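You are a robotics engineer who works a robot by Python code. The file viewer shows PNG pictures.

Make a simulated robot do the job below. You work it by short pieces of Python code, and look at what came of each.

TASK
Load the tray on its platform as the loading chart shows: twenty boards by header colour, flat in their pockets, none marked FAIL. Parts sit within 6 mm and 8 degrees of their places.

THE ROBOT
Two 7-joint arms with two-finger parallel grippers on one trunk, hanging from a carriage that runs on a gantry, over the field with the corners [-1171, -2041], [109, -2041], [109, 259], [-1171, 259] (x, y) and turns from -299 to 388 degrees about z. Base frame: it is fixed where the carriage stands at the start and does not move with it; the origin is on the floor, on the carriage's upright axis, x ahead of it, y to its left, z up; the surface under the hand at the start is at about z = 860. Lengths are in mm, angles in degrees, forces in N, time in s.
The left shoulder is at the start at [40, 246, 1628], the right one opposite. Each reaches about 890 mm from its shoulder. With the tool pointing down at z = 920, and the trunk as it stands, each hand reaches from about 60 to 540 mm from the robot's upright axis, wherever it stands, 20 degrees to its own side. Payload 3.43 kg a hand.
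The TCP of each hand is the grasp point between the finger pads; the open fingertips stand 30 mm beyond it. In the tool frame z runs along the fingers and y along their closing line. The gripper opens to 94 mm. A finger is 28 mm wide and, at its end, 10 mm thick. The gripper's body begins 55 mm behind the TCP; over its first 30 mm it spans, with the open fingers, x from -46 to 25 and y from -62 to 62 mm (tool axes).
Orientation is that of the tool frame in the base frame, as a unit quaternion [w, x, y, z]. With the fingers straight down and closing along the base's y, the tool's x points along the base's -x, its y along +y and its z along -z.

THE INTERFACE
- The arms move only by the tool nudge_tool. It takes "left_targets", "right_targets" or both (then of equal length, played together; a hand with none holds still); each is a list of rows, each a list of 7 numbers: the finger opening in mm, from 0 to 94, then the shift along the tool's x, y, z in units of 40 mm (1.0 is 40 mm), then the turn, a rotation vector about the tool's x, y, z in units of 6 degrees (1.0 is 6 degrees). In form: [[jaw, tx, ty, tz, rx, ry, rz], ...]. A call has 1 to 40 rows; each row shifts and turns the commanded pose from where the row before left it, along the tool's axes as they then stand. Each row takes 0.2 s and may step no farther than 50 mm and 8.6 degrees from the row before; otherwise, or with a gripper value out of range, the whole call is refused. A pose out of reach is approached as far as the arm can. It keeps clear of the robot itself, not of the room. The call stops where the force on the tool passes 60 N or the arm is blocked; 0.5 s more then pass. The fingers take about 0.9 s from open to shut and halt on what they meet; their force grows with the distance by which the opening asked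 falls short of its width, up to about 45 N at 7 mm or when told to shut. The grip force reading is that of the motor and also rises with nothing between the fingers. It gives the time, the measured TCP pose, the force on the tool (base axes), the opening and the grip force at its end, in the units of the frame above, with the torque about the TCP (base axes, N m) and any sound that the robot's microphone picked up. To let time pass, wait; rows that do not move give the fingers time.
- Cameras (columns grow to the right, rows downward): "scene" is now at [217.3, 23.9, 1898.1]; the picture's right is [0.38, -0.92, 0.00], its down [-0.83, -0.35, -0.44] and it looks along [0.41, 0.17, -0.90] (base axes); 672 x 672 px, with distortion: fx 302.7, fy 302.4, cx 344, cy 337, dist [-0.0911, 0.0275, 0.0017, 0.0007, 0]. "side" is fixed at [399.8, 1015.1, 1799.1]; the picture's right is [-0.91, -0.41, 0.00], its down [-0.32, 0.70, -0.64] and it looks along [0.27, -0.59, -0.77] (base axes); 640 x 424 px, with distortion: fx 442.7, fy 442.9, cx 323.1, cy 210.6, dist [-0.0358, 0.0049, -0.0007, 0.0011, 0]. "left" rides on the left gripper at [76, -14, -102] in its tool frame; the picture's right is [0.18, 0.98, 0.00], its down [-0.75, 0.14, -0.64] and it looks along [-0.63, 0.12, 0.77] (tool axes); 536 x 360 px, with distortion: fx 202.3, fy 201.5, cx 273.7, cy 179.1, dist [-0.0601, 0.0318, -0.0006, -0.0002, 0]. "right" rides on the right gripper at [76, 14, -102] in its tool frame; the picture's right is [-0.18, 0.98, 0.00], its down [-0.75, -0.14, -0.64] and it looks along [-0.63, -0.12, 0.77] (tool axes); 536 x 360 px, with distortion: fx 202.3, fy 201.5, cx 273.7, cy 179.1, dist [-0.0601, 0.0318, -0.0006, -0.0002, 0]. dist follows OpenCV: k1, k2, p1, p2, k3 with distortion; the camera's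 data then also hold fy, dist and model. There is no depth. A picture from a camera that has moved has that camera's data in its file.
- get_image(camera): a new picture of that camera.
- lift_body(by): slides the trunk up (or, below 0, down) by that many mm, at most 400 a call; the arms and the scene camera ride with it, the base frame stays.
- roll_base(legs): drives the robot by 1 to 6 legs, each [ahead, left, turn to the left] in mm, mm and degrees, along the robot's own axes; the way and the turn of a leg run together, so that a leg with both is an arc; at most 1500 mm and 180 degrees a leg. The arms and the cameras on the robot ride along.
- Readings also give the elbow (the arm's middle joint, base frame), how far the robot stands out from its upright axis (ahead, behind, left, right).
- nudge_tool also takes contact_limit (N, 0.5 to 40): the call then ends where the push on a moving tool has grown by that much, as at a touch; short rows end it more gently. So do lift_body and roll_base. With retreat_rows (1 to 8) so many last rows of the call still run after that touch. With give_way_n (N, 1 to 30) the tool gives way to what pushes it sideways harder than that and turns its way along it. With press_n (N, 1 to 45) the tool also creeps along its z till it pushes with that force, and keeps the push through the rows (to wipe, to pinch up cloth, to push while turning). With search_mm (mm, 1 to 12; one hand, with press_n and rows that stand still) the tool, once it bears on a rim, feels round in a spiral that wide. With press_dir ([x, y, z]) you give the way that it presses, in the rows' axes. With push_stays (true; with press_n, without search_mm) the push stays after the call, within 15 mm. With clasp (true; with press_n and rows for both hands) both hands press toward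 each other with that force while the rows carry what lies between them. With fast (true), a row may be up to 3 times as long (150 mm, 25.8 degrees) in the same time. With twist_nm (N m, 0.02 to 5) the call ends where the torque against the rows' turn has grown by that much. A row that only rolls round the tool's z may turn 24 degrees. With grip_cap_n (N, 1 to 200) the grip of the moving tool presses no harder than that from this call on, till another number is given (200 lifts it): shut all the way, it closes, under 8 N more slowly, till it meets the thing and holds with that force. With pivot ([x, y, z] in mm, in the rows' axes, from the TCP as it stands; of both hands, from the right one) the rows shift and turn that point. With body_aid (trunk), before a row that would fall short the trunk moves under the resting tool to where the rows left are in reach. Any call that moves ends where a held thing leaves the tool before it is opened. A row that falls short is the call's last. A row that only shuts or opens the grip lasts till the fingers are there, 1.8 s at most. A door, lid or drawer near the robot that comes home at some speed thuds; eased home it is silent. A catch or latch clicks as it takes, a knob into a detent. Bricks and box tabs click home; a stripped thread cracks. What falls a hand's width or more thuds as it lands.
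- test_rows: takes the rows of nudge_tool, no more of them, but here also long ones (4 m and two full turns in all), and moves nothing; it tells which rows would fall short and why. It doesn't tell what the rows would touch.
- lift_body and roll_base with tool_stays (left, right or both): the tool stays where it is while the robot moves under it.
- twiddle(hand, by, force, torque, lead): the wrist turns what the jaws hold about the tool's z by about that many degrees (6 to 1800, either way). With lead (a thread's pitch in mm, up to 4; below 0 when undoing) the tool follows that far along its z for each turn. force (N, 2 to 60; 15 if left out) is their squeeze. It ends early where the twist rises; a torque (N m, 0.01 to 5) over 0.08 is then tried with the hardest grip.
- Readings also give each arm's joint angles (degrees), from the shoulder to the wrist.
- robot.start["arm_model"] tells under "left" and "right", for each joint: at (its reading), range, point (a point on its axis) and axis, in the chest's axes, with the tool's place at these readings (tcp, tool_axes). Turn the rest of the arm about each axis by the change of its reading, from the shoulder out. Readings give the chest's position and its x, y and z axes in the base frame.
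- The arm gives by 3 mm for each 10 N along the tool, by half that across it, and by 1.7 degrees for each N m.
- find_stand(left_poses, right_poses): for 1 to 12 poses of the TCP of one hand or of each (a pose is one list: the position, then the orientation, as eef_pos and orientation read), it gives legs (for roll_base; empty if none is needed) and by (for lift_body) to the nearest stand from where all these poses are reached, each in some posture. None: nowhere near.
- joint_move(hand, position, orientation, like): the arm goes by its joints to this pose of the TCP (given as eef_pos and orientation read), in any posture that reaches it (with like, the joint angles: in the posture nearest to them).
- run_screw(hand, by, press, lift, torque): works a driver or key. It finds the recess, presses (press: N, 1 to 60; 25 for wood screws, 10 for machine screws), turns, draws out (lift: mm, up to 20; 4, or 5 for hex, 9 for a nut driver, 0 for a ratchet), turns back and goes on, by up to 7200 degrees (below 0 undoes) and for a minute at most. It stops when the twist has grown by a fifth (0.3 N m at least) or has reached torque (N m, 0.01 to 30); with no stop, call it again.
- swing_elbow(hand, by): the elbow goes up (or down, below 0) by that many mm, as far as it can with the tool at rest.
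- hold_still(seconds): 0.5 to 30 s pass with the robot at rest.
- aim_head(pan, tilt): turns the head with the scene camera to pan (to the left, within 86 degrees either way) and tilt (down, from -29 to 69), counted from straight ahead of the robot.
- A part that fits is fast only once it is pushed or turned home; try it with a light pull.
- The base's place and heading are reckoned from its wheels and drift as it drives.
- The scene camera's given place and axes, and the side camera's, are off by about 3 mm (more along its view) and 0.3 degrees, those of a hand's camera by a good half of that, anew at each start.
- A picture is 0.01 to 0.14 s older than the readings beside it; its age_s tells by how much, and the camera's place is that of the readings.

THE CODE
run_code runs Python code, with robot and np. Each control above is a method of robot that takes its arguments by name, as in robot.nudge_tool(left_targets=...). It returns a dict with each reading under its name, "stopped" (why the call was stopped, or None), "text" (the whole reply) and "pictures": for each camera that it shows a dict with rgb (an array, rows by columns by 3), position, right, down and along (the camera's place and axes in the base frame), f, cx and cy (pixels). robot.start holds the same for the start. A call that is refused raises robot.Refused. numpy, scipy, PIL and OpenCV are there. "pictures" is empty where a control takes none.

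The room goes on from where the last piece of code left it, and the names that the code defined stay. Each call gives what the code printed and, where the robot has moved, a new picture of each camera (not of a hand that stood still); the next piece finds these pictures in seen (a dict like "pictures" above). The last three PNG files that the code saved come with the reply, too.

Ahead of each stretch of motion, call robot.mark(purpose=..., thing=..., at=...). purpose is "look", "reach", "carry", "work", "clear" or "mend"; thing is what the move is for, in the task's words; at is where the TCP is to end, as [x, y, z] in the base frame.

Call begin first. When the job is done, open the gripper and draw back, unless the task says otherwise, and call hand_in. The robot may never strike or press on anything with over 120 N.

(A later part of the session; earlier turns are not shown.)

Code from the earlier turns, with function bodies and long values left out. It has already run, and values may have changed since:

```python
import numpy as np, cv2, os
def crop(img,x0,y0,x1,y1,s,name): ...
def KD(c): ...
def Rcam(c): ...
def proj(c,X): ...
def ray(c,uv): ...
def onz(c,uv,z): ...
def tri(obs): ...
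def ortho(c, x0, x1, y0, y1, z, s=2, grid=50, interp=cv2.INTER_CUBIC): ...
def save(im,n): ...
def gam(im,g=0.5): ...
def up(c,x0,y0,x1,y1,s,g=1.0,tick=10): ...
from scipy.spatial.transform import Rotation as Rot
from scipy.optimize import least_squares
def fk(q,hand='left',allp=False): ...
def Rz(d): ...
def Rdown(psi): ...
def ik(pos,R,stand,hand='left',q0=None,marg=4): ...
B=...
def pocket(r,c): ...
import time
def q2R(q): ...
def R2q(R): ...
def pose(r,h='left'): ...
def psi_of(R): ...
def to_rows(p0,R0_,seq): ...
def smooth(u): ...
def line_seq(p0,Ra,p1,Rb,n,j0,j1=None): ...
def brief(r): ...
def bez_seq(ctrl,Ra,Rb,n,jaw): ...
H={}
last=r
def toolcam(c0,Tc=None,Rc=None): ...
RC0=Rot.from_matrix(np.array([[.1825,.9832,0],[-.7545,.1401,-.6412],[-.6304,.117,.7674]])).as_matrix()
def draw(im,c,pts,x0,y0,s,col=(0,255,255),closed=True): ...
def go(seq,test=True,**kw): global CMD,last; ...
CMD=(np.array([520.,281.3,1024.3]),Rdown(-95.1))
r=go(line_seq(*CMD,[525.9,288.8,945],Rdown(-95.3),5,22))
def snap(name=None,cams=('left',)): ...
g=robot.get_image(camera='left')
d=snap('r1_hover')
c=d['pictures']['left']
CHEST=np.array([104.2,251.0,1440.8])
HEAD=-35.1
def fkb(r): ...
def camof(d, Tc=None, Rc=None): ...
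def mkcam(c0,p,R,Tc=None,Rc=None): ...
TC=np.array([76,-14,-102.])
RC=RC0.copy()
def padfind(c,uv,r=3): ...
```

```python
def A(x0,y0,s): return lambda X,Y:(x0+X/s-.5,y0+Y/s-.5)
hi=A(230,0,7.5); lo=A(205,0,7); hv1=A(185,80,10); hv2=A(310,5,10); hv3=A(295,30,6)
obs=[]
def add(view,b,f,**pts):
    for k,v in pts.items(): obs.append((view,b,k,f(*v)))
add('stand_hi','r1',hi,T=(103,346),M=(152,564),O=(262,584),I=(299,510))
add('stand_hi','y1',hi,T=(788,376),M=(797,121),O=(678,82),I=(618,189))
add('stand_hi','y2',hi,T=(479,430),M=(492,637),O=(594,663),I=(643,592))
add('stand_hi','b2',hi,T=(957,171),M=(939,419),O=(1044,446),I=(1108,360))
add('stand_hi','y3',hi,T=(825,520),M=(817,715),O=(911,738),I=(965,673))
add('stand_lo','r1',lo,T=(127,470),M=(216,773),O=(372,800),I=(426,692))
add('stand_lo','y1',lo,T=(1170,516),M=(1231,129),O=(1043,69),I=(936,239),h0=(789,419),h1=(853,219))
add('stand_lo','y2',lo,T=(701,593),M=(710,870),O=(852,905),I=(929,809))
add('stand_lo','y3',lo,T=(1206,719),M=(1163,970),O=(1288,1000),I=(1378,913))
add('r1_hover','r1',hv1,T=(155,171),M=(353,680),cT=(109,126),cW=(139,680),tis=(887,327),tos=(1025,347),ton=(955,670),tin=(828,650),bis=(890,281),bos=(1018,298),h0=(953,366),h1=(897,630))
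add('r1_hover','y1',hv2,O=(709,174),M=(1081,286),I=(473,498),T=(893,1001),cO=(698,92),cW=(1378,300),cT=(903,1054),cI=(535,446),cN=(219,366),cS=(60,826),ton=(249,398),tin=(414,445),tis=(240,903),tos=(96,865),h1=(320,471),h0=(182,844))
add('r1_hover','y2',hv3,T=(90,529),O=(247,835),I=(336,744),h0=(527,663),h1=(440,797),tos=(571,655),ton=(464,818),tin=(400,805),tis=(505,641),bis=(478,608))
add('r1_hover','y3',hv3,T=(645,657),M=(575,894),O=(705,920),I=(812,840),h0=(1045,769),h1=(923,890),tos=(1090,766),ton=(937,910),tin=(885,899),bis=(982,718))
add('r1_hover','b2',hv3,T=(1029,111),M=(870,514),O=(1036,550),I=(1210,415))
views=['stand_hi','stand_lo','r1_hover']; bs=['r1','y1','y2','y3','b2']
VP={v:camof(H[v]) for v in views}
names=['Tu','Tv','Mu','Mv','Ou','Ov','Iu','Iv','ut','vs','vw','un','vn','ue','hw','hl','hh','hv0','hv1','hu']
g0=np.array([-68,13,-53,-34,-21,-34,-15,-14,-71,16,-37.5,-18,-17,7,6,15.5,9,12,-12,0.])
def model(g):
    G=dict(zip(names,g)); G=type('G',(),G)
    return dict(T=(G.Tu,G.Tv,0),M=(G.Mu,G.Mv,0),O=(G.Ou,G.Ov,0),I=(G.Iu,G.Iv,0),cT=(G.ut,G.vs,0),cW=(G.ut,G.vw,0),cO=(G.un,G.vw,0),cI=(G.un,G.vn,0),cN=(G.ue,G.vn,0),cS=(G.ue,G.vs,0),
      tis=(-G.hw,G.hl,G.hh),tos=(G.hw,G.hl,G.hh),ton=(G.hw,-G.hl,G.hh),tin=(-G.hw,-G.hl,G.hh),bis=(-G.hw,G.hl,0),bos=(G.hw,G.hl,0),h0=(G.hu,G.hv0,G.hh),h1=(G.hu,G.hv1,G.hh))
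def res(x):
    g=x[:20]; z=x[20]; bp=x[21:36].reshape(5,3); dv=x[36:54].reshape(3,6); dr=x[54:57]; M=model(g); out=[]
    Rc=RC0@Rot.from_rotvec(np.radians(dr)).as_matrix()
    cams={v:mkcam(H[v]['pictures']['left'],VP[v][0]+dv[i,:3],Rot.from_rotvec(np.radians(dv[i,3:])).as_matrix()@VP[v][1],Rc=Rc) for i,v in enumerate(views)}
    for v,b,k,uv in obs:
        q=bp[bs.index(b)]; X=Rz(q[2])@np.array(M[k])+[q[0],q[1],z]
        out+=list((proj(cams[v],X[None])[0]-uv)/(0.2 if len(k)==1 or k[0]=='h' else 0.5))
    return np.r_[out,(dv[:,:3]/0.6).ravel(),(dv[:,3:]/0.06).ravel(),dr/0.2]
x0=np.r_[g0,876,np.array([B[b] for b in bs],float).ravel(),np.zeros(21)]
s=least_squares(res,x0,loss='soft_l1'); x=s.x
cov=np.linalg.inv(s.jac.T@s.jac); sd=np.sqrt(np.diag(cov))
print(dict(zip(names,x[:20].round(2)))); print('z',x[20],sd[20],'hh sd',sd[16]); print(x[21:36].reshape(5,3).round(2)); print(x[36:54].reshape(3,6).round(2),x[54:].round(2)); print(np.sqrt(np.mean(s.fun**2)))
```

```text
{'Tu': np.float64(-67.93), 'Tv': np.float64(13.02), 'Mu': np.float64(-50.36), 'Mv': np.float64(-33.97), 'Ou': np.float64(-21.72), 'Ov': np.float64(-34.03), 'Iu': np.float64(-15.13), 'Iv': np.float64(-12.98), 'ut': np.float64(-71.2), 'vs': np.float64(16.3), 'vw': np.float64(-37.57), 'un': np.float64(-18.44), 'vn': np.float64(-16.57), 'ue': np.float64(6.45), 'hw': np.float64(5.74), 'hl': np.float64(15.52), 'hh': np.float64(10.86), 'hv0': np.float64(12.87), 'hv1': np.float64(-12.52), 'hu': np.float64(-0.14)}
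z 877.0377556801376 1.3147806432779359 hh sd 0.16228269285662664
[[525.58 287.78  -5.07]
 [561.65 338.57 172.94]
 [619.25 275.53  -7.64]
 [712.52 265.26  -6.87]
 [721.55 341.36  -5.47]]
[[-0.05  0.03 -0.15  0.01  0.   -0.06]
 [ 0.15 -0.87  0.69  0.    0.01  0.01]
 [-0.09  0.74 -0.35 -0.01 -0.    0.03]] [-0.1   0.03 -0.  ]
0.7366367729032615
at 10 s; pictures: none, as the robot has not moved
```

```python
from scipy.ndimage import map_coordinates, gaussian_filter
OUT=np.array([[-71.2,16.3],[6.5,16.3],[6.5,-16.6],[-18.4,-16.6],[-18.4,-37.6],[-71.2,-37.6]])
HB=np.array([[su*5.75,sv*15.5,z] for su in(-1,1) for sv in(-1,1) for z in(0,10.9)])
RES=0.7
us=np.arange(-76,11,RES); vs=np.arange(-42,21,RES)
UU,VV=np.meshgrid(us,vs,indexing='ij'); GP=np.stack([UU,VV,0*UU],-1)
def chans(rgb):
    f=rgb.astype(np.float32); return f[...,1]-np.maximum(f[...,0],f[...,2]), f.mean(-1)
def bR(q): return Rz(q[3])@Rot.from_euler('yx',[q[4],q[5]],degrees=True).as_matrix()
def bX(q,P_): return np.asarray(P_,float)@bR(q).T+q[:3]
SD=np.array([[cv2.pointPolygonTest(OUT.astype(np.float32),(float(u),float(v)),True) for v in vs] for u in us])
ang=np.linspace(0,2*np.pi,12,endpoint=False)
CAPS=[np.array([[cu+r*np.cos(a),cv+r*np.sin(a),z] for a in ang for z in(0,7)]) for cu,cv,r in((-51.5,7,5.3),(-63.5,-1.5,4.5))]
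def hull(mask,c,X,dil=0):
    uv=proj(c,X)
    if np.abs(uv).max()>5000: return
    h=cv2.convexHull(np.round(uv).astype(np.int32)); cv2.fillConvexPoly(mask,h,1)
    if dil: cv2.polylines(mask,[h],True,1,2*dil+1)
def handmask(c,opening):
    tc=toolcam(c); m=np.zeros(c['rgb'].shape[:2],np.uint8)
    for sg in(-1,1):
        y=sg*opening/2
        hull(m,tc,np.array([[x,y+sg*t,z] for x in(-15,16) for t in(-1.5,12) for z in(31,5)]),1)
        hull(m,tc,np.array([[x,y+sg*t,z] for x in(-15,17) for t,z in((-3,14),(17,12),(-4,-50),(24,-50))]),1)
    cv2.fillPoly(m,[np.array([[140,186],[400,203],[450,270],[536,360],[0,360],[100,245]])],1)
    return m
def sample(ch,c,X):
    uv=proj(c,X); return map_coordinates(ch,[uv[...,1],uv[...,0]],order=1,mode='nearest')
def valid(c,q,occ):
    m=occ.copy(); hull(m,c,bX(q,HB),1)
    for C in CAPS: hull(m,c,bX(q,C))
    uv=proj(c,bX(q,GP)); h,w=m.shape
    ok=(uv[...,0]>1)&(uv[...,0]<w-2)&(uv[...,1]>1)&(uv[...,1]<h-2)
    return ok&(map_coordinates(m,[uv[...,1],uv[...,0]],order=0,mode='nearest')==0)&(SD>-3.5)
c=mkcam(H['r1_hover']['pictures']['left'],VP['r1_hover'][0]+x[48:51],Rot.from_rotvec(np.radians(x[51:54])).as_matrix()@VP['r1_hover'][1],Rc=RC0@Rot.from_rotvec(np.radians(x[54:57])).as_matrix())
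qy=np.array([x[24],x[25],x[20],x[26],0,0]); g_,l_=chans(c['rgb'])
TG=sample(g_,c,bX(qy,GP)); TL=sample(l_,c,bX(qy,GP)); TV=valid(c,qy,np.zeros((360,536),np.uint8))
def fitboard(views,q0,free=(0,1,2,3),prior=None,scales=(3,1.5,0.6)):
    # views: list of (cam, occlusion mask)
    q=np.array(q0,float); free=list(free)
    for sg in scales:
        pre=[]
        for c,occ in views:
            mmpp=np.linalg.norm(q[:3]-c['position'])/c['f']
            ex=np.sqrt(max(mmpp**2-0.7**2,0))*0.9; st=np.hypot(sg,ex)/RES
            v=valid(c,q,occ)&TV
            if v.sum()>300: pre.append((c,chans(c['rgb']),v,st,gaussian_filter(v*1.,sg/RES)+1e-6,gaussian_filter(v*1.,st)+1e-6))
        def f(y):
            qq=q.copy(); qq[free]=y; X=bX(qq,GP); out=[]
            for c,(g,l),v,st,w1,w2 in pre:
                uv=proj(c,X)
                for ch,T,vv,wt in((g,TG,v,1.),(l,TL,v&(SD>1.2),0.7)):
                    a=(gaussian_filter(map_coordinates(ch,[uv[...,1],uv[...,0]],order=1,mode='nearest')*v,sg/RES)/w1)[vv]
                    b=(gaussian_filter(T*v,st)/w2)[vv]
                    out.append(wt*((a-a.mean())/a.std()-(b-b.mean())/b.std())[::2])
            if prior is not None: out.append((qq-np.array(q0))/np.array(prior)*3)
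            return np.concatenate(out)
        def jac(y):
            f0=f(y); return np.stack([(f(y+0.15*e)-f(y-0.15*e))/0.3 for e in np.eye(len(y))],1)
        s=least_squares(f,q[free],jac=jac,loss='soft_l1',f_scale=0.6,max_nfev=14,xtol=1e-6,ftol=1e-4); q[free]=s.x
    return q,float(np.sqrt(np.mean(s.fun**2)))
def drawboard(im,c,q,x0,y0,s):
    draw(im,c,bX(q,np.c_[OUT,np.zeros(6)]),x0,y0,s)
    draw(im,c,bX(q,[[-5.75,15.5,10.9],[5.75,15.5,10.9],[5.75,-15.5,10.9],[-5.75,-15.5,10.9]]),x0,y0,s,(255,255,255))
t=time.time()
for v in ('stand_lo','r1_hover'):
    c=mkcam(H[v]['pictures']['left'],*VP[v]); occ=handmask(c,22)
    for b in ('r1','y1','y2'):
        q,e=fitboard([(c,occ)],[B[b][0],B[b][1],877,B[b][2],0,0]); print(v,b,q.round(2),round(e,2))
print(time.time()-t)
q,e=fitboard([(c,occ)],[525,288,877,-5,0,0],free=range(6)); print(q.round(2),e)
im=up(c,170,70,340,210,7); drawboard(im,c,q,170,70,7)
cs,_=cv2.findContours(cv2.resize(occ[70:210,170:340],None,fx=7,fy=7,interpolation=0),cv2.RETR_LIST,cv2.CHAIN_APPROX_NONE); cv2.drawContours(im,cs,-1,(255,0,0),1)
save(im,'a.png')
save(cv2.resize(np.hstack([np.clip(TG*5+60,0,255)*TV,TL*TV]).astype(np.uint8),None,fx=5,fy=5),'b.png')
```

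```text
stand_lo r1 [526.13 288.85 876.99  -5.07   0.     0.  ] 0.39
stand_lo y1 [561.92 339.53 876.71 172.95   0.     0.  ] 0.17
stand_lo y2 [620.   276.4  876.32  -7.41   0.     0.  ] 0.28
r1_hover r1 [526.03 287.23 877.38  -4.95   0.     0.  ] 0.38
r1_hover y1 [562.03 337.93 877.66 172.89   0.     0.  ] 0.06
r1_hover y2 [619.92 274.81 877.64  -7.65   0.     0.  ] 0.3
3.406409502029419
[ 5.2615e+02  2.8756e+02  8.7827e+02 -4.8700e+00 -3.5000e-01  3.3000e-01] 0.37955560162788665
at 10 s; pictures: a.png, b.png
```

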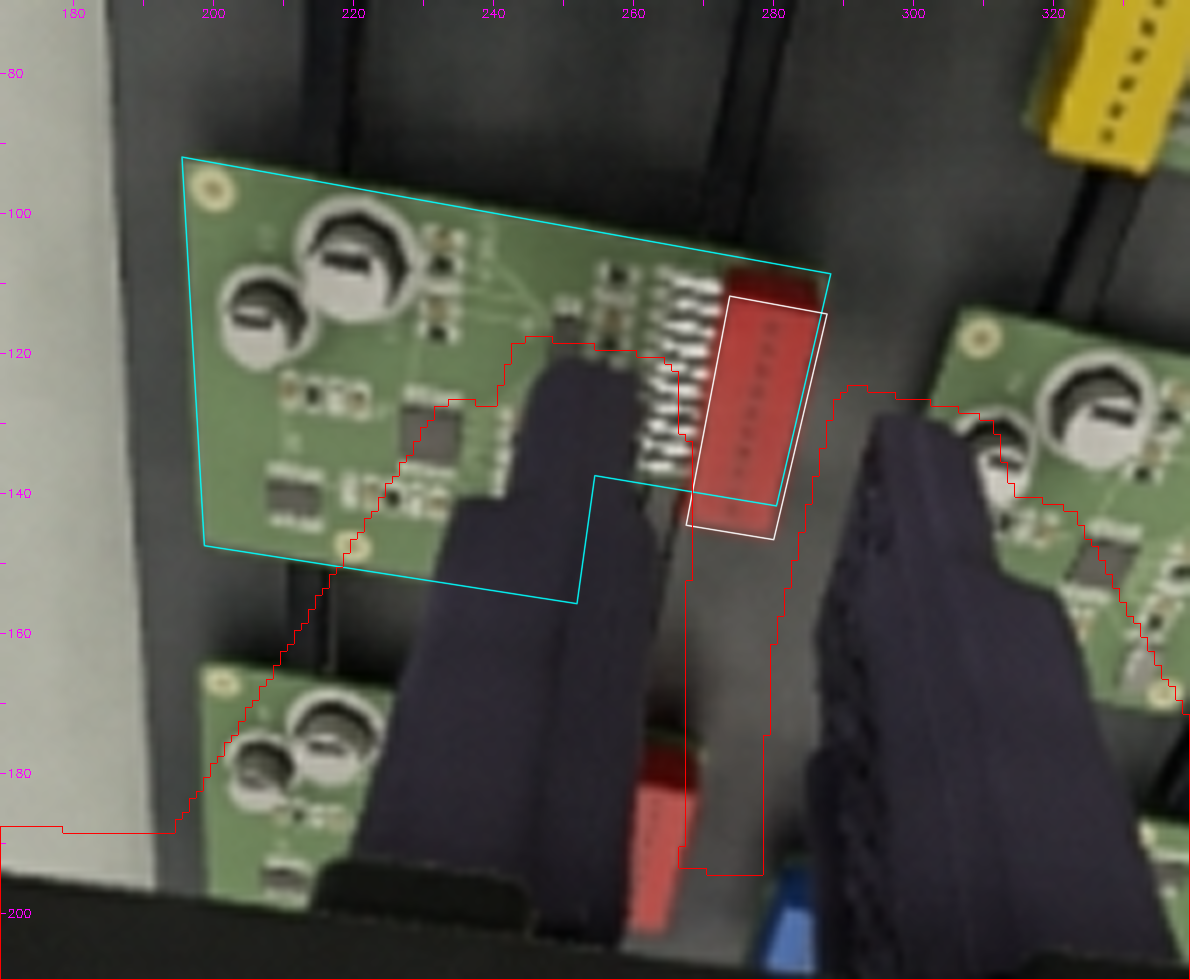

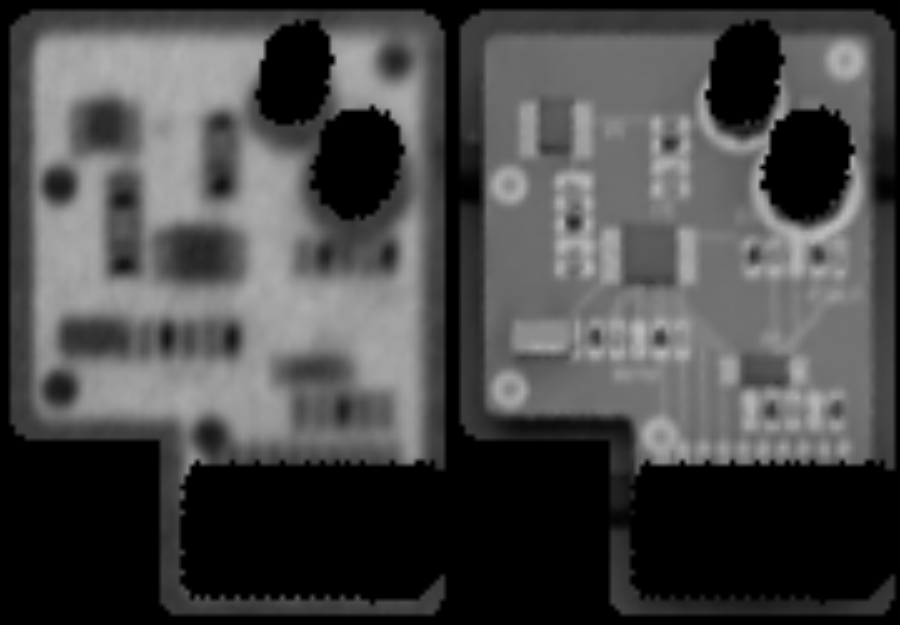

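```python
def handmask(c,opening):
    tc=toolcam(c); m=np.zeros(c['rgb'].shape[:2],np.uint8)
    for sg in(-1,1):
        y=sg*opening/2+0.7
        hull(m,tc,np.array([[x,y+sg*t,z] for x in(-14,16) for t in(-0.5,11) for z in(30.5,5)]),1)
        hull(m,tc,np.array([[x,y+sg*t,z] for x in(-14,15) for t,z in((-1.5,14),(15,8),(-2,-45),(17,-45))]),1)
    cv2.fillPoly(m,[np.array([[140,186],[400,203],[450,270],[536,360],[0,360],[100,245]])],1)
    return m
FO=np.array([1.5,0.8,0.])  # finger centre in the nominal camera model, tool axes
pm,Rm=VP['r1_hover']
Rt=Rdown(-95.0); tgt=np.array([526.0,287.3,877.3+34.5])-Rt@FO
dp=tgt-pm; dR=Rt@Rm.T; print(dp)
robot.mark(purpose='reach',thing='board with red header',at=[float(v) for v in tgt])
r=go(line_seq(*CMD,CMD[0]+dp,dR@CMD[1],5,22),contact_limit=6)
d=snap('r1_down'); pm,Rm=camof(d); c=mkcam(d['pictures']['left'],pm,Rm)
q,e=fitboard([(c,handmask(c,22))],[526,287.3,877.3,-5,0,0]); print(q.round(2),e,'in tool',(Rm.T@(q[:3]-pm)).round(2))
im=up(c,160,80,340,210,7,0.7); save(im,'a.png')
```

```text
[  1.85589019  -2.64147991 -34.93741477]
err [-0.3  0.3  0.4] [-0.15  0.49  0.22] t 12.1 stop None p [527.5 286.5 910.5] psi -95.11 zaxis [-0.004 -0.001 -1.   ] F [0.4, -0.7, -0.1] open 21.9 gf 0.1 q [-17.7, -2.6, 6.7, 111.5, -5.1, -93.7, -61.9] el [209.5, 462.0, 1111.3] chest [105.0, 251.4, 1441.6]
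[526.61 287.6  877.28  -5.09   0.     0.  ] 0.35798077367754944 in tool [ 0.94 -0.23 33.75]
at 12 s; pictures: scene, left, side, a.png
```

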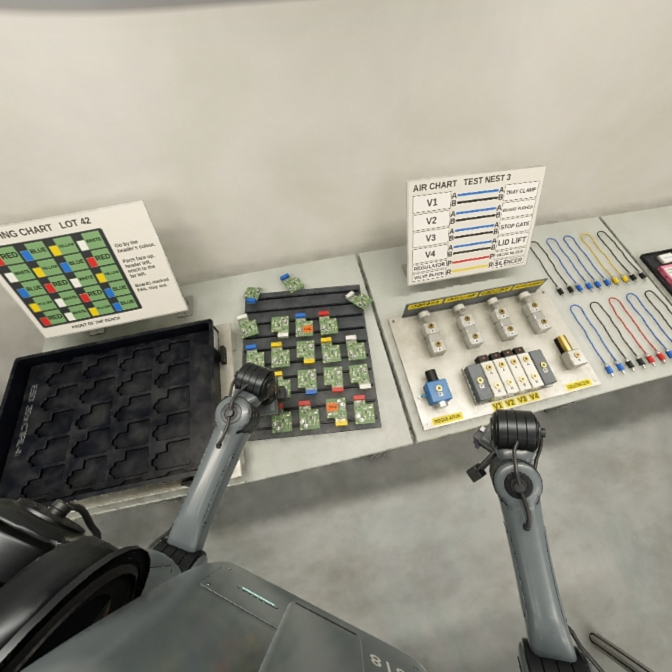

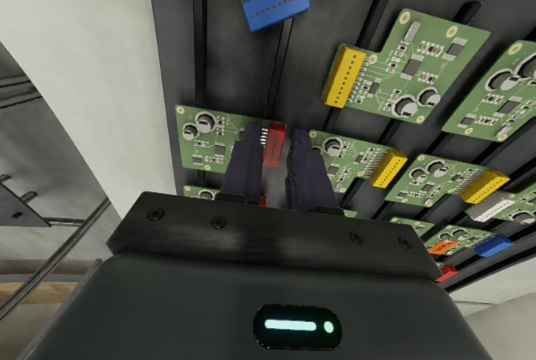

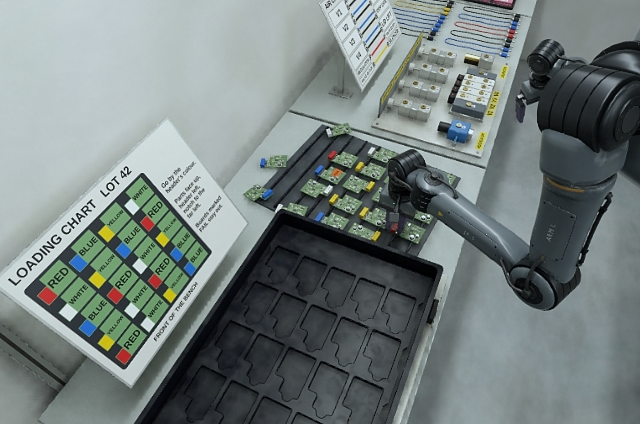

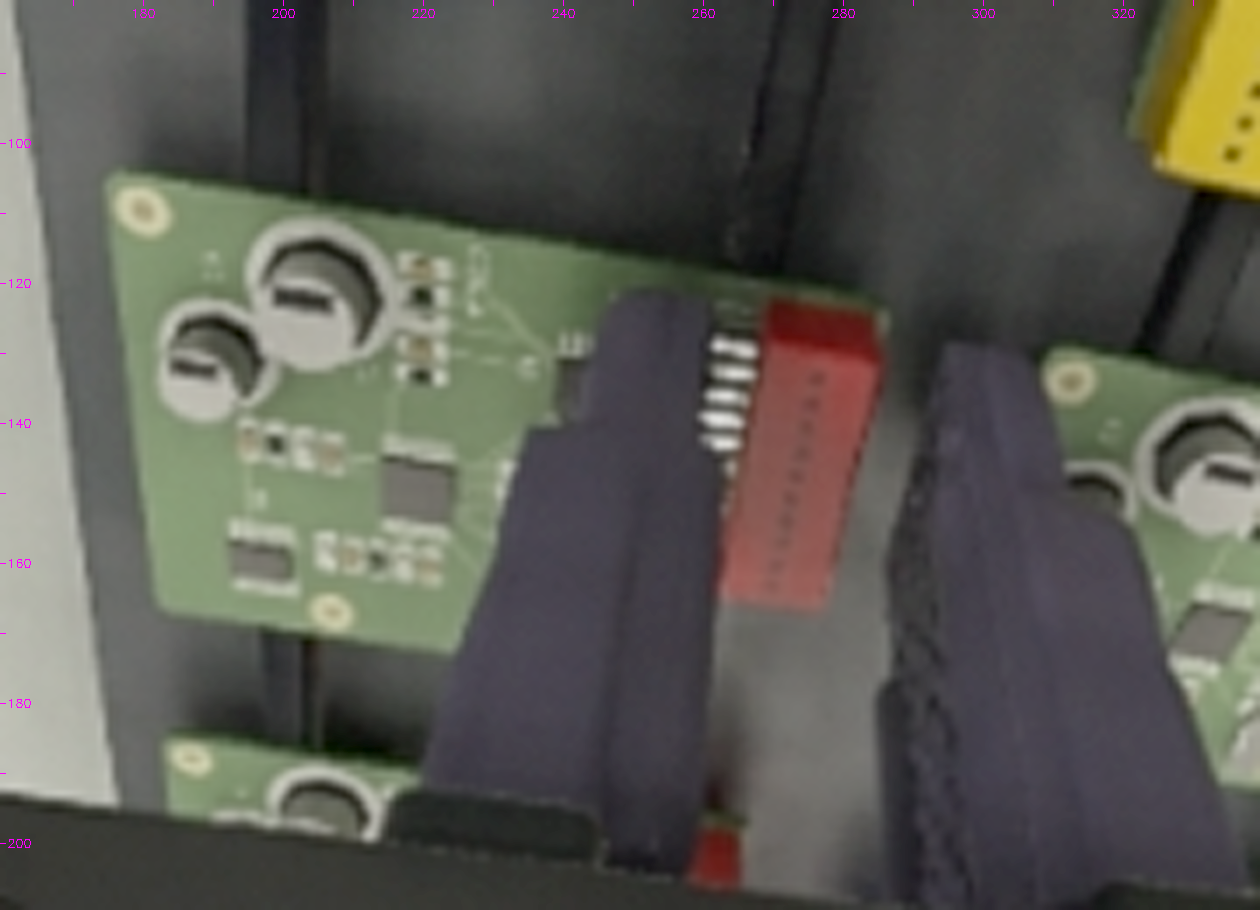

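```python
robot.mark(purpose='carry',thing='board with red header',at=[527,287,945])
seq=[(0,CMD[0].copy(),CMD[1].copy())]+line_seq(*CMD,CMD[0]+[0,0,35],CMD[1],3,0)
r=go(seq,grip_cap_n=25)
d=snap('r1_up'); pm,Rm=camof(d); c=mkcam(d['pictures']['left'],pm,Rm)
q0=np.r_[pm+Rm@[1,0.5,33.7],psi_of(Rm)+90,0,0]
q,e=fitboard([(c,handmask(c,r['left_opening']))],q0); print(q.round(2),e,'in tool',(Rm.T@(q[:3]-pm)).round(2),q[3]-psi_of(Rm)-90)
q,e=fitboard([(c,handmask(c,r['left_opening']))],q,free=range(6)); print(q.round(2),e,'in tool',(Rm.T@(q[:3]-pm)).round(2),q[3]-psi_of(Rm)-90)
im=up(c,160,80,340,210,7,0.7); drawboard(im,c,q,160,80,7); save(im,'a.png')
```

```text
err [-0.1  0.   1.4] [-0.16  0.33  0.22] t 14.0 stop None p [527.7 286.2 946.5] psi -95.11 zaxis [-0.001 -0.001 -1.   ] F [-0.4, 0.6, 0.7] open 10.8 gf 22.2 q [-17.3, -3.2, 7.0, 116.7, -5.4, -99.3, -62.3] el [213.3, 456.6, 1106.9] chest [105.0, 251.4, 1441.6]
[528.27 286.93 912.93  -5.04   0.     0.  ] 0.44762635430167563 in tool [ 1.07  0.46 33.9 ] -0.0033778242124355984
[ 5.2802e+02  2.8686e+02  9.1276e+02 -4.7000e+00 -8.5000e-01 -1.1700e+00] 0.4578279914311185 in tool [ 0.98  0.21 34.07] 0.3430272217197654
at 14 s; pictures: scene, left, side, a.png
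```

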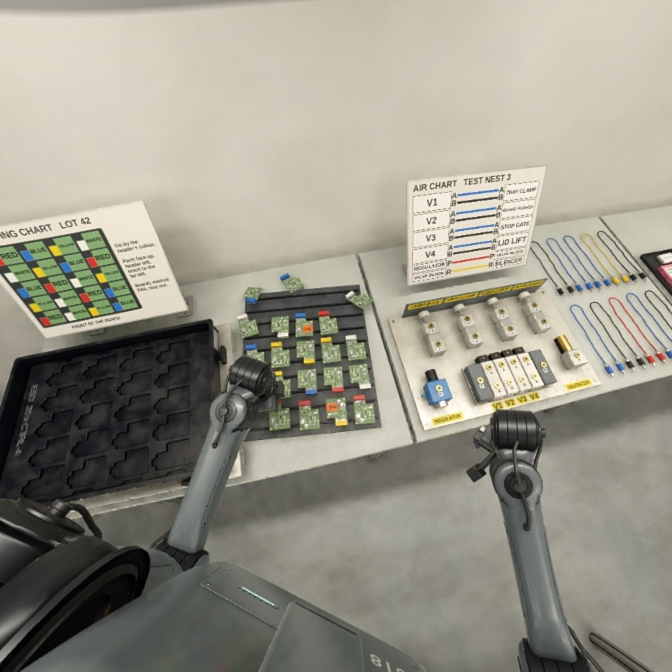

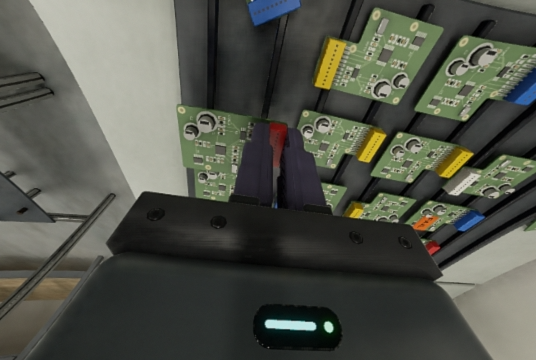

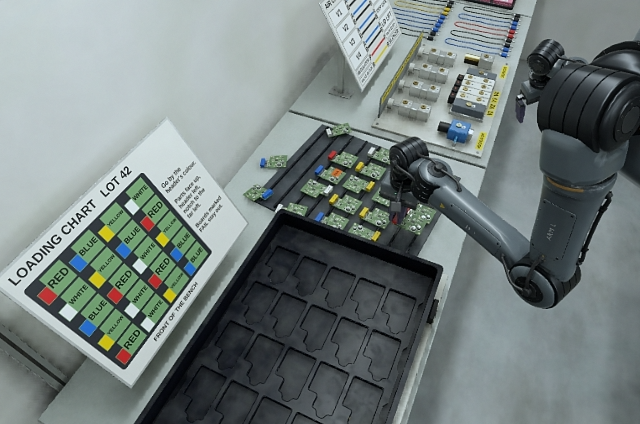

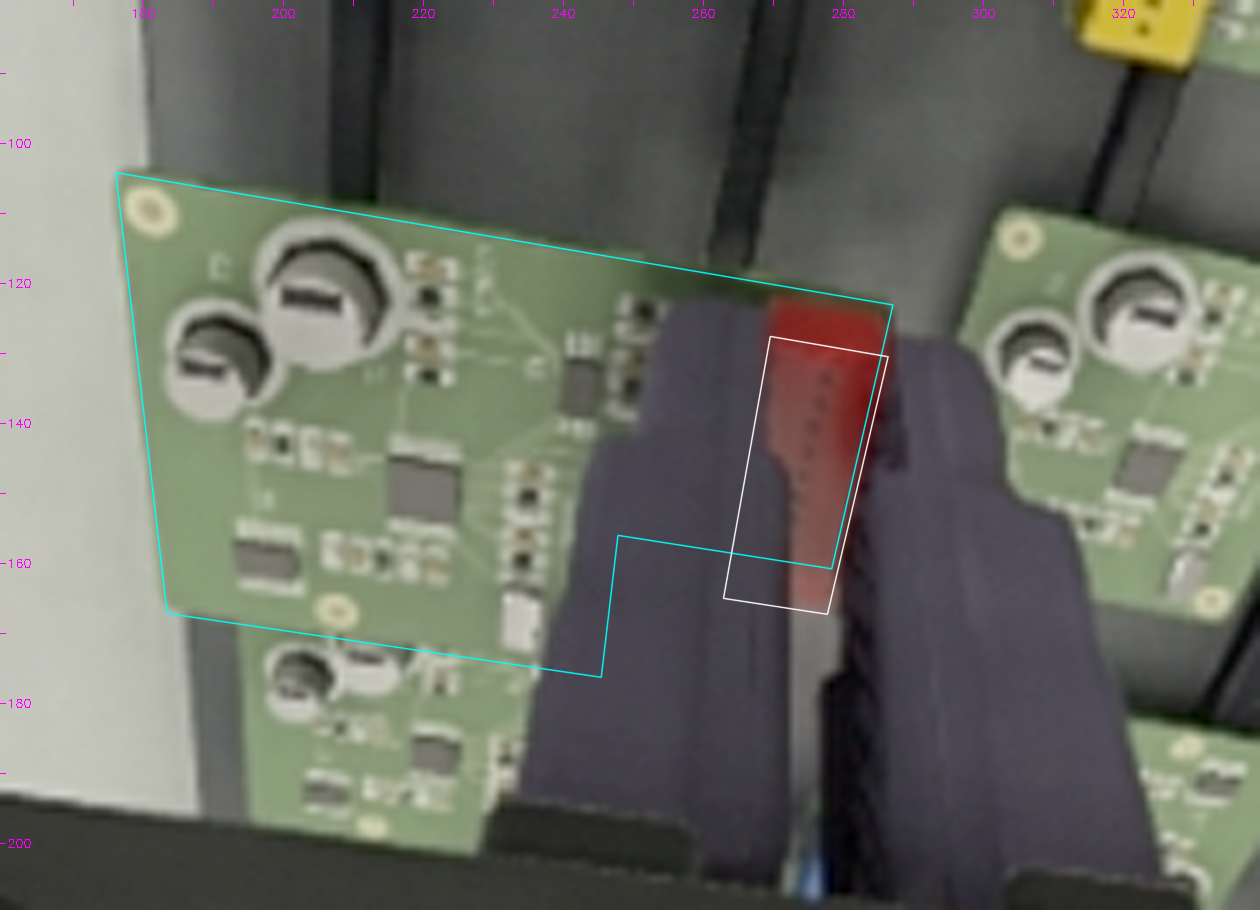

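```python
def boxpts(x0,x1,y0,y1,z0,z1,n=(3,5,3)):
    return np.array([[a,b,c_] for a in np.linspace(x0,x1,n[0]) for b in np.linspace(y0,y1,n[1]) for c_ in np.linspace(z0,z1,n[2])])
def handpts(jaw):
    o=[]
    for sg in(-1,1):
        y=jaw/2
        o+= [[x,sg*(y+t),z] for x in(-14,0,14) for t,z in((0,30),(10,30),(11,20),(11,10),(15,8),(16,-5),(17,-20),(19,-35),(21,-50))]
    return np.vstack([o,boxpts(-46,25,-62,62,-55,-85,(5,9,2)),boxpts(-62,40,-66,66,-85,-130,(5,9,2)),boxpts(60,98,-30,2,-88,-120)])
def bpts(mirror=False):
    P_=np.array([[u,v] for u in np.linspace(-71.2,6.5,9) for v in np.linspace(-37.6,16.3,6) if not(u>-18 and v<-17)])
    T=np.c_[P_[:,1]+1,P_[:,0],np.full(len(P_),35.8)]
    return T*[-1,-1,1] if mirror else T
OBST={'plat':(355,812,385,1035,900,930),'platblock':(450,720,405,425,900,942),'wallR':(378,788,420,436,900,980),'wallL':(378,788,984,1000,900,980),'wallN':(378,393,420,1000,900,980),'wallF':(772,788,420,1000,900,980),
      'trayfill':(385,780,430,990,900,953),'mat':(400,990,-70,385,800,890),'wall':(1022,1200,-500,1500,0,2500),'chartlo':(828,900,488,925,860,1080),'charthi':(880,1000,488,925,1000,1245),'pneu':(400,900,-600,-90,800,960)}
def clearance(p,R,jaw,board=None,skip=()):
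    X=handpts(jaw)
    if board is not None: X=np.vstack([X,bpts(board)])
    X=X@R.T+p; out={}
    for k,b in OBST.items():
        if k in skip: continue
        lo=np.array(b[::2]);hi=np.array(b[1::2]); d=np.maximum(lo-X,X-hi)
        out[k]=float((np.linalg.norm(np.maximum(d,0),axis=1)+np.minimum(d.max(1),0)).min())
    return out
def ss(t,a,b): return smooth(np.clip((t-a)/(b-a),0,1))
def trap(t,a,b,f=0.3):
    u=np.clip((t-a)/(b-a),0,1); v=1/(1-f)
    return np.where(u<f,v*u*u/(2*f),np.where(u>1-f,1-v*(1-u)**2/(2*f),v*(u-f/2)))
def splitR(R):
    ps=psi_of(R); return ps,Rot.from_matrix(Rdown(ps).T@R).as_rotvec()
def arc(p0,Ra,p1,Rb,dpsi,jaw,zt=1030,th=(0.1,0.92),tup=0.4,tdn=0.62,ty=(0.1,0.9),via=None,vmax=44,nmin=8):
    psa,ta=splitR(Ra); psb,tb=splitR(Rb)
    dpsi=dpsi+((psb-psa-dpsi+180)%360-180)
    p1=np.array(p1,float)
    def at(t):
        s=float(trap(t,*th)); y=float(trap(t,*ty,f=0.2))
        xy=p0[:2]*(1-s)+p1[:2]*s
        if via is not None: xy=xy+4*s*(1-s)*np.array(via)
        z=p0[2]+(zt-p0[2])*ss(t,0,tup)+(p1[2]-zt)*ss(t,tdn,1)
        return np.r_[xy,z],Rdown(psa+dpsi*y)@Rot.from_rotvec(ta*(1-y)+tb*y).as_matrix()
    for n in range(nmin,38):
        Ps=[at(k/n) for k in range(n+1)]
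        if max(np.linalg.norm(a[0]-b[0]) for a,b in zip(Ps,Ps[1:]))<=vmax and max(np.degrees(Rot.from_matrix(a[1].T@b[1]).magnitude()) for a,b in zip(Ps,Ps[1:]))<=8.4: break
    return [(jaw,p,R) for p,R in Ps[1:]],at
def check(at,jaw,board=None,t0=0,t1=1):
    m={}
    for t in np.linspace(t0,t1,60):
        for k,v in clearance(*at(t),jaw,board).items():
            if v<m.get(k,(1e9,))[0]: m[k]=(round(v),round(float(t),2))
    return {k:v for k,v in m.items() if v[0]<30}
px,py=pocket(3,2)
seq,at=arc(*CMD,[px,py,992],Rdown(0),95,0,th=(0.05,0.95),tup=0.3,tdn=0.65,ty=(0.05,0.9))
print(len(seq),check(at,11,False))
print(robot.test_rows(left_targets=to_rows(*CMD,seq))['text'])
```

```text
19 {'plat': (26, 0.98), 'wallR': (14, 0.34), 'trayfill': (3, 0.98), 'mat': (19, 0.0)}
every row is in reach
at 14 s; pictures: scene, side
```

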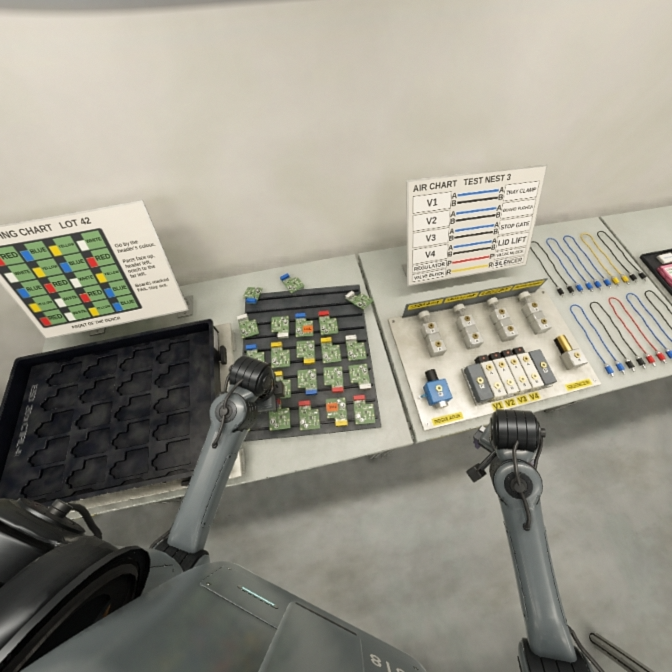

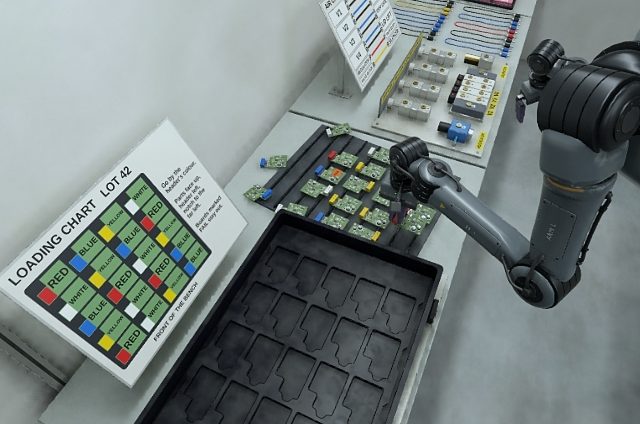

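```python
seq,at=arc(*CMD,[px,py,998],Rdown(0),95,0,zt=1035,th=(0.06,0.95),tup=0.3,tdn=0.65,ty=(0.05,0.9))
print(len(seq),check(at,11,False))
robot.mark(purpose='carry',thing='board with red header, row 3 column 2',at=[float(px),float(py),972])
r=go(seq)
d=snap('p32_hover'); pm,Rm=camof(d); c=mkcam(d['pictures']['left'],pm,Rm)
q0=np.r_[pm+Rm@[1,0.5,33.9],psi_of(Rm)+90,0,0]
q,e=fitboard([(c,handmask(c,r['left_opening']))],q0); print(q.round(2),e,'in tool',(Rm.T@(q[:3]-pm)).round(2),q[3]-psi_of(Rm)-90)
save(up(c,60,0,500,230,3.2,0.6),'a.png')
save(gam(ortho(c,440,680,590,940,943,4,grid=20),0.6),'b.png')
```

```text
19 {'wallR': (19, 0.34), 'trayfill': (9, 0.98), 'mat': (19, 0.0)}
err [-1.8 -0.2 -1. ] [0.11 0.   0.  ] t 18.0 stop None p [568.5 788.8 997. ] psi -0.00 zaxis [ 0.     0.002 -1.   ] F [0.8, -0.8, -0.6] open 10.8 gf 22.4 q [-2.9, 13.6, 79.7, 92.5, 18.8, -106.2, -62.8] el [330.4, 525.0, 1120.5] chest [105.0, 251.4, 1441.7]
[567.04 789.05 963.78  90.13   0.     0.  ] 0.4206295861416344 in tool [ 1.46  0.62 33.62] 0.06137278073080665
at 18 s; pictures: scene, left, side, a.png, b.png
```

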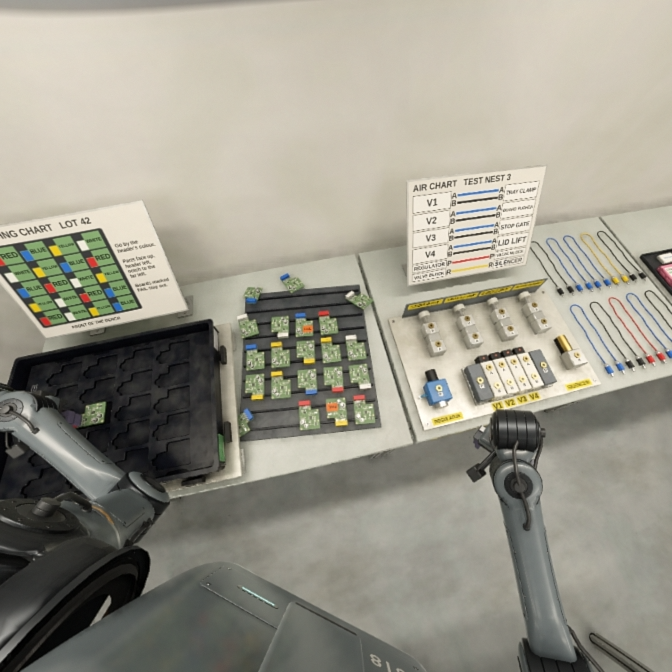

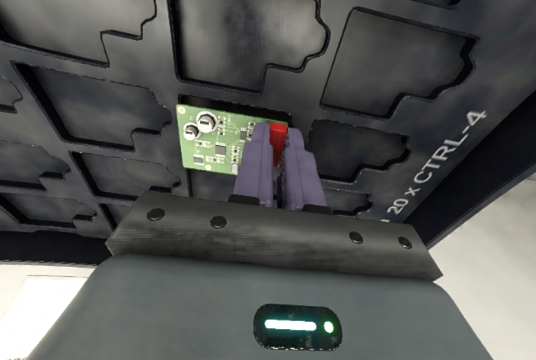

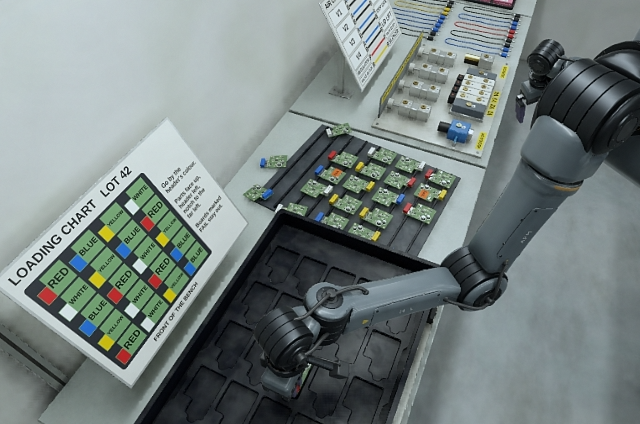

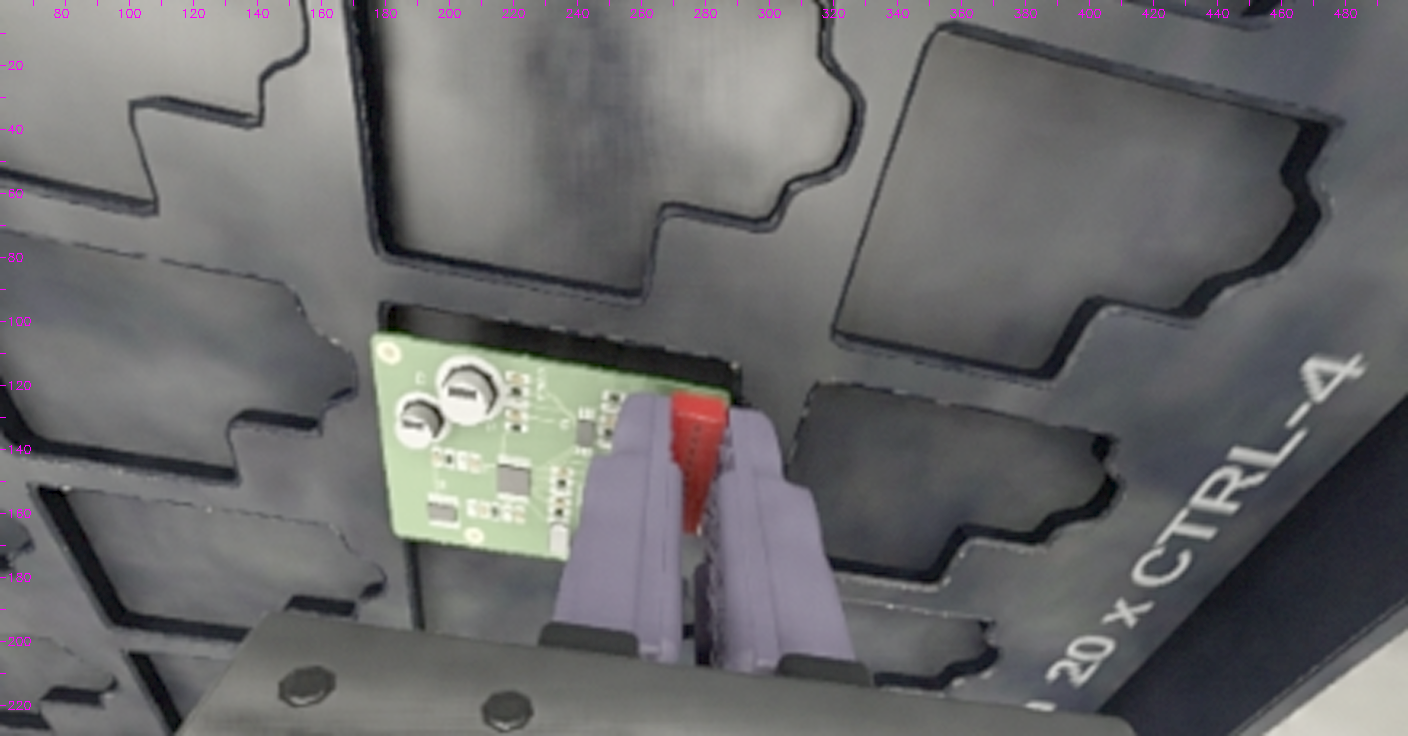

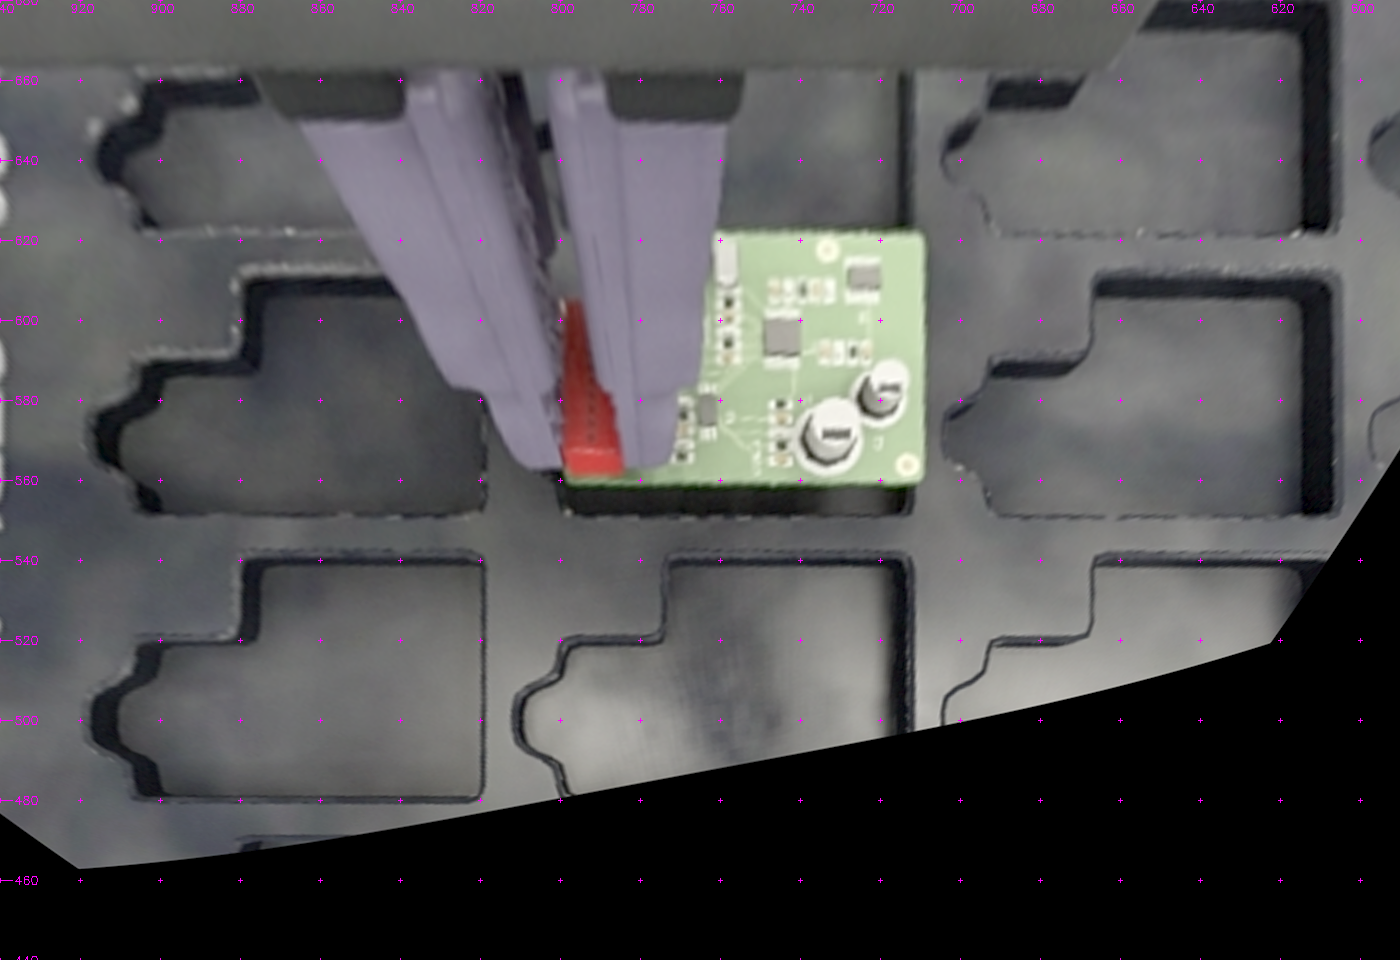

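```python
# pocket outline about the header centre's place (x ahead, y left)
pk=[[-19.4,-75.1],[40.8,-75.1],[40.8,-14.9],[19.8,-14.9],[19.8,10.7],[12,10.7]]+[[0.2+12*np.cos(a),9.3+12*np.sin(a)] for a in np.linspace(0.2,np.pi-0.2,10)]+[[-11.7,10.7],[-19.4,10.7]]
pk=np.array(pk)
sx=np.arange(-25,45.01,0.25); sy=np.arange(-80,26.01,0.25)
PSD=np.array([[cv2.pointPolygonTest(pk.astype(np.float32),(float(a),float(b)),True) for b in sy] for a in sx])
GRID=np.array([710.2,894.2,944.5,0.0])  # pocket (1,1) header place, top z, yaw about tray centre
GC=np.array([570.,735.])
def togrid(X,g):
    Y=(X[...,:2]-GC-(g[:2]-[710,894]))@Rz(g[3])[:2,:2]+GC-[710,894]
    return Y
def pocket_xy(r,c,g=None):
    g=GRID if g is None else g
    return Rz(g[3])[:2,:2]@(np.array([710-70*(r-1),894-106*(c-1)])-GC)+GC+(g[:2]-[710,894])
def psd(X,g):
    Y=togrid(X,g)
    i=np.clip(np.round((10-Y[...,0])/70),0,4); j=np.clip(np.round((-27-Y[...,1])/106),0,3)
    a=Y[...,0]+70*i; b=Y[...,1]+106*j
    return map_coordinates(PSD,[(a+25)*4,(b+80)*4],order=1,mode='nearest'),i,j,Y
FILLED={}
def fitgrid(c,occ,g0,free=(0,1,2,3),depth=8,rad=190,show=False):
    h,w=occ.shape; ys,xs=np.mgrid[0:h,0:w]; D=ray(c,np.c_[xs.ravel(),ys.ravel()]).reshape(h,w,3); p=np.array(c['position'])
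    hit=lambda z:p+D*((z-p[2])/np.minimum(D[...,2],-1e-3))[...,None]
    X=hit(g0[2]); sd,i,j,Y=psd(X,g0)
    ok=(occ==0)&(Y[...,0]>-303)&(Y[...,0]<45)&(Y[...,1]<28)&(Y[...,1]>-400)&(np.linalg.norm(X[...,:2]-p[:2],axis=-1)<rad)
    Xr=hit(981); ok&=(Xr[...,0]>397)&(Xr[...,1]>440)&(Xr[...,1]<980)
    f_=c['rgb'].astype(float); col=(f_.max(-1)-f_.min(-1)>28)|(f_.mean(-1)>215)
    ok&=cv2.dilate(col.astype(np.uint8),np.ones((5,5),np.uint8))==0
    for (r_,c_) in FILLED: ok&=~((i==r_-1)&(j==c_-1)&(sd>0.5))
    li=np.log(f_.mean(-1)+8); okf=ok*1.
    def bp(a,s1): return gaussian_filter(a*okf,s1)/(gaussian_filter(okf,s1)+1e-6)-gaussian_filter(a*okf,5)/(gaussian_filter(okf,5)+1e-6)
    def rend(g):
        t=psd(hit(g[2]-0.5),g)[0]; b=psd(hit(g[2]-depth),g)[0]
        sig=lambda a:1/(1+np.exp(-np.clip(a/0.25,-30,30)))
        return -np.maximum(sig(t)*sig(-b),0.45*np.exp(-((t+0.3)/0.6)**2))
    g=np.array(g0,float); free=list(free)
    for s1 in (2.,0.7):
        a=bp(li,s1)[ok]; a/=a.std()
        def f(y):
            gg=g.copy(); gg[free]=y; b=bp(rend(gg),s1)[ok]; return a-b/b.std()
        st=np.array([.15,.15,.15,.05])[free]
        s=least_squares(f,g[free],jac=lambda y:np.stack([(f(y+e*k)-f(y-e*k))/(2*k) for e,k in zip(np.eye(len(y)),st)],1),loss='soft_l1',max_nfev=8,ftol=1e-4); g[free]=s.x
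    return g,float(np.sqrt(np.mean(s.fun**2))),int(ok.sum())
def drawgrid(im,c,g,x0,y0,s,cells=None):
    for r_ in range(1,6):
        for c_ in range(1,5):
            X=np.c_[pk@Rz(g[3])[:2,:2].T+pocket_xy(r_,c_,g),np.full(len(pk),g[2]-0.5)]
            uv=proj(c,X)
            if np.linalg.norm(X[0,:2]-c['position'][:2])<230 and uv.min()>-150 and uv.max()<700: draw(im,c,X,x0,y0,s,(255,160,0))
def boardmask(c,q,occ):
    m=occ.copy(); hull(m,c,bX(q,np.c_[OUT,np.zeros(6)]),3); hull(m,c,bX(q,HB),2); return m
occ=boardmask(c,q,handmask(c,11))
t=time.time()
for dep in (6,7,8,9):
    g,e,n=fitgrid(c,occ,GRID,depth=dep); print(dep,g.round(2),round(e,3),n,pocket_xy(3,2,g).round(2))
print(time.time()-t)
g,e,n=fitgrid(c,occ,GRID)
im=up(c,60,0,500,230,3.2,0.6); drawgrid(im,c,g,60,0,3.2); save(im,'a.png')
```

```text
6 [ 7.0948e+02  8.9452e+02  9.4312e+02 -1.2000e-01] 0.761 69971 [569.6  788.52]
7 [ 7.0953e+02  8.9454e+02  9.4356e+02 -1.0000e-01] 0.71 69971 [569.63 788.54]
8 [ 7.0959e+02  8.9455e+02  9.4400e+02 -9.0000e-02] 0.676 69971 [569.67 788.55]
9 [ 7.0964e+02  8.9454e+02  9.4447e+02 -9.0000e-02] 0.665 69971 [569.72 788.54]
38.22047448158264
at 18 s; pictures: a.png
```

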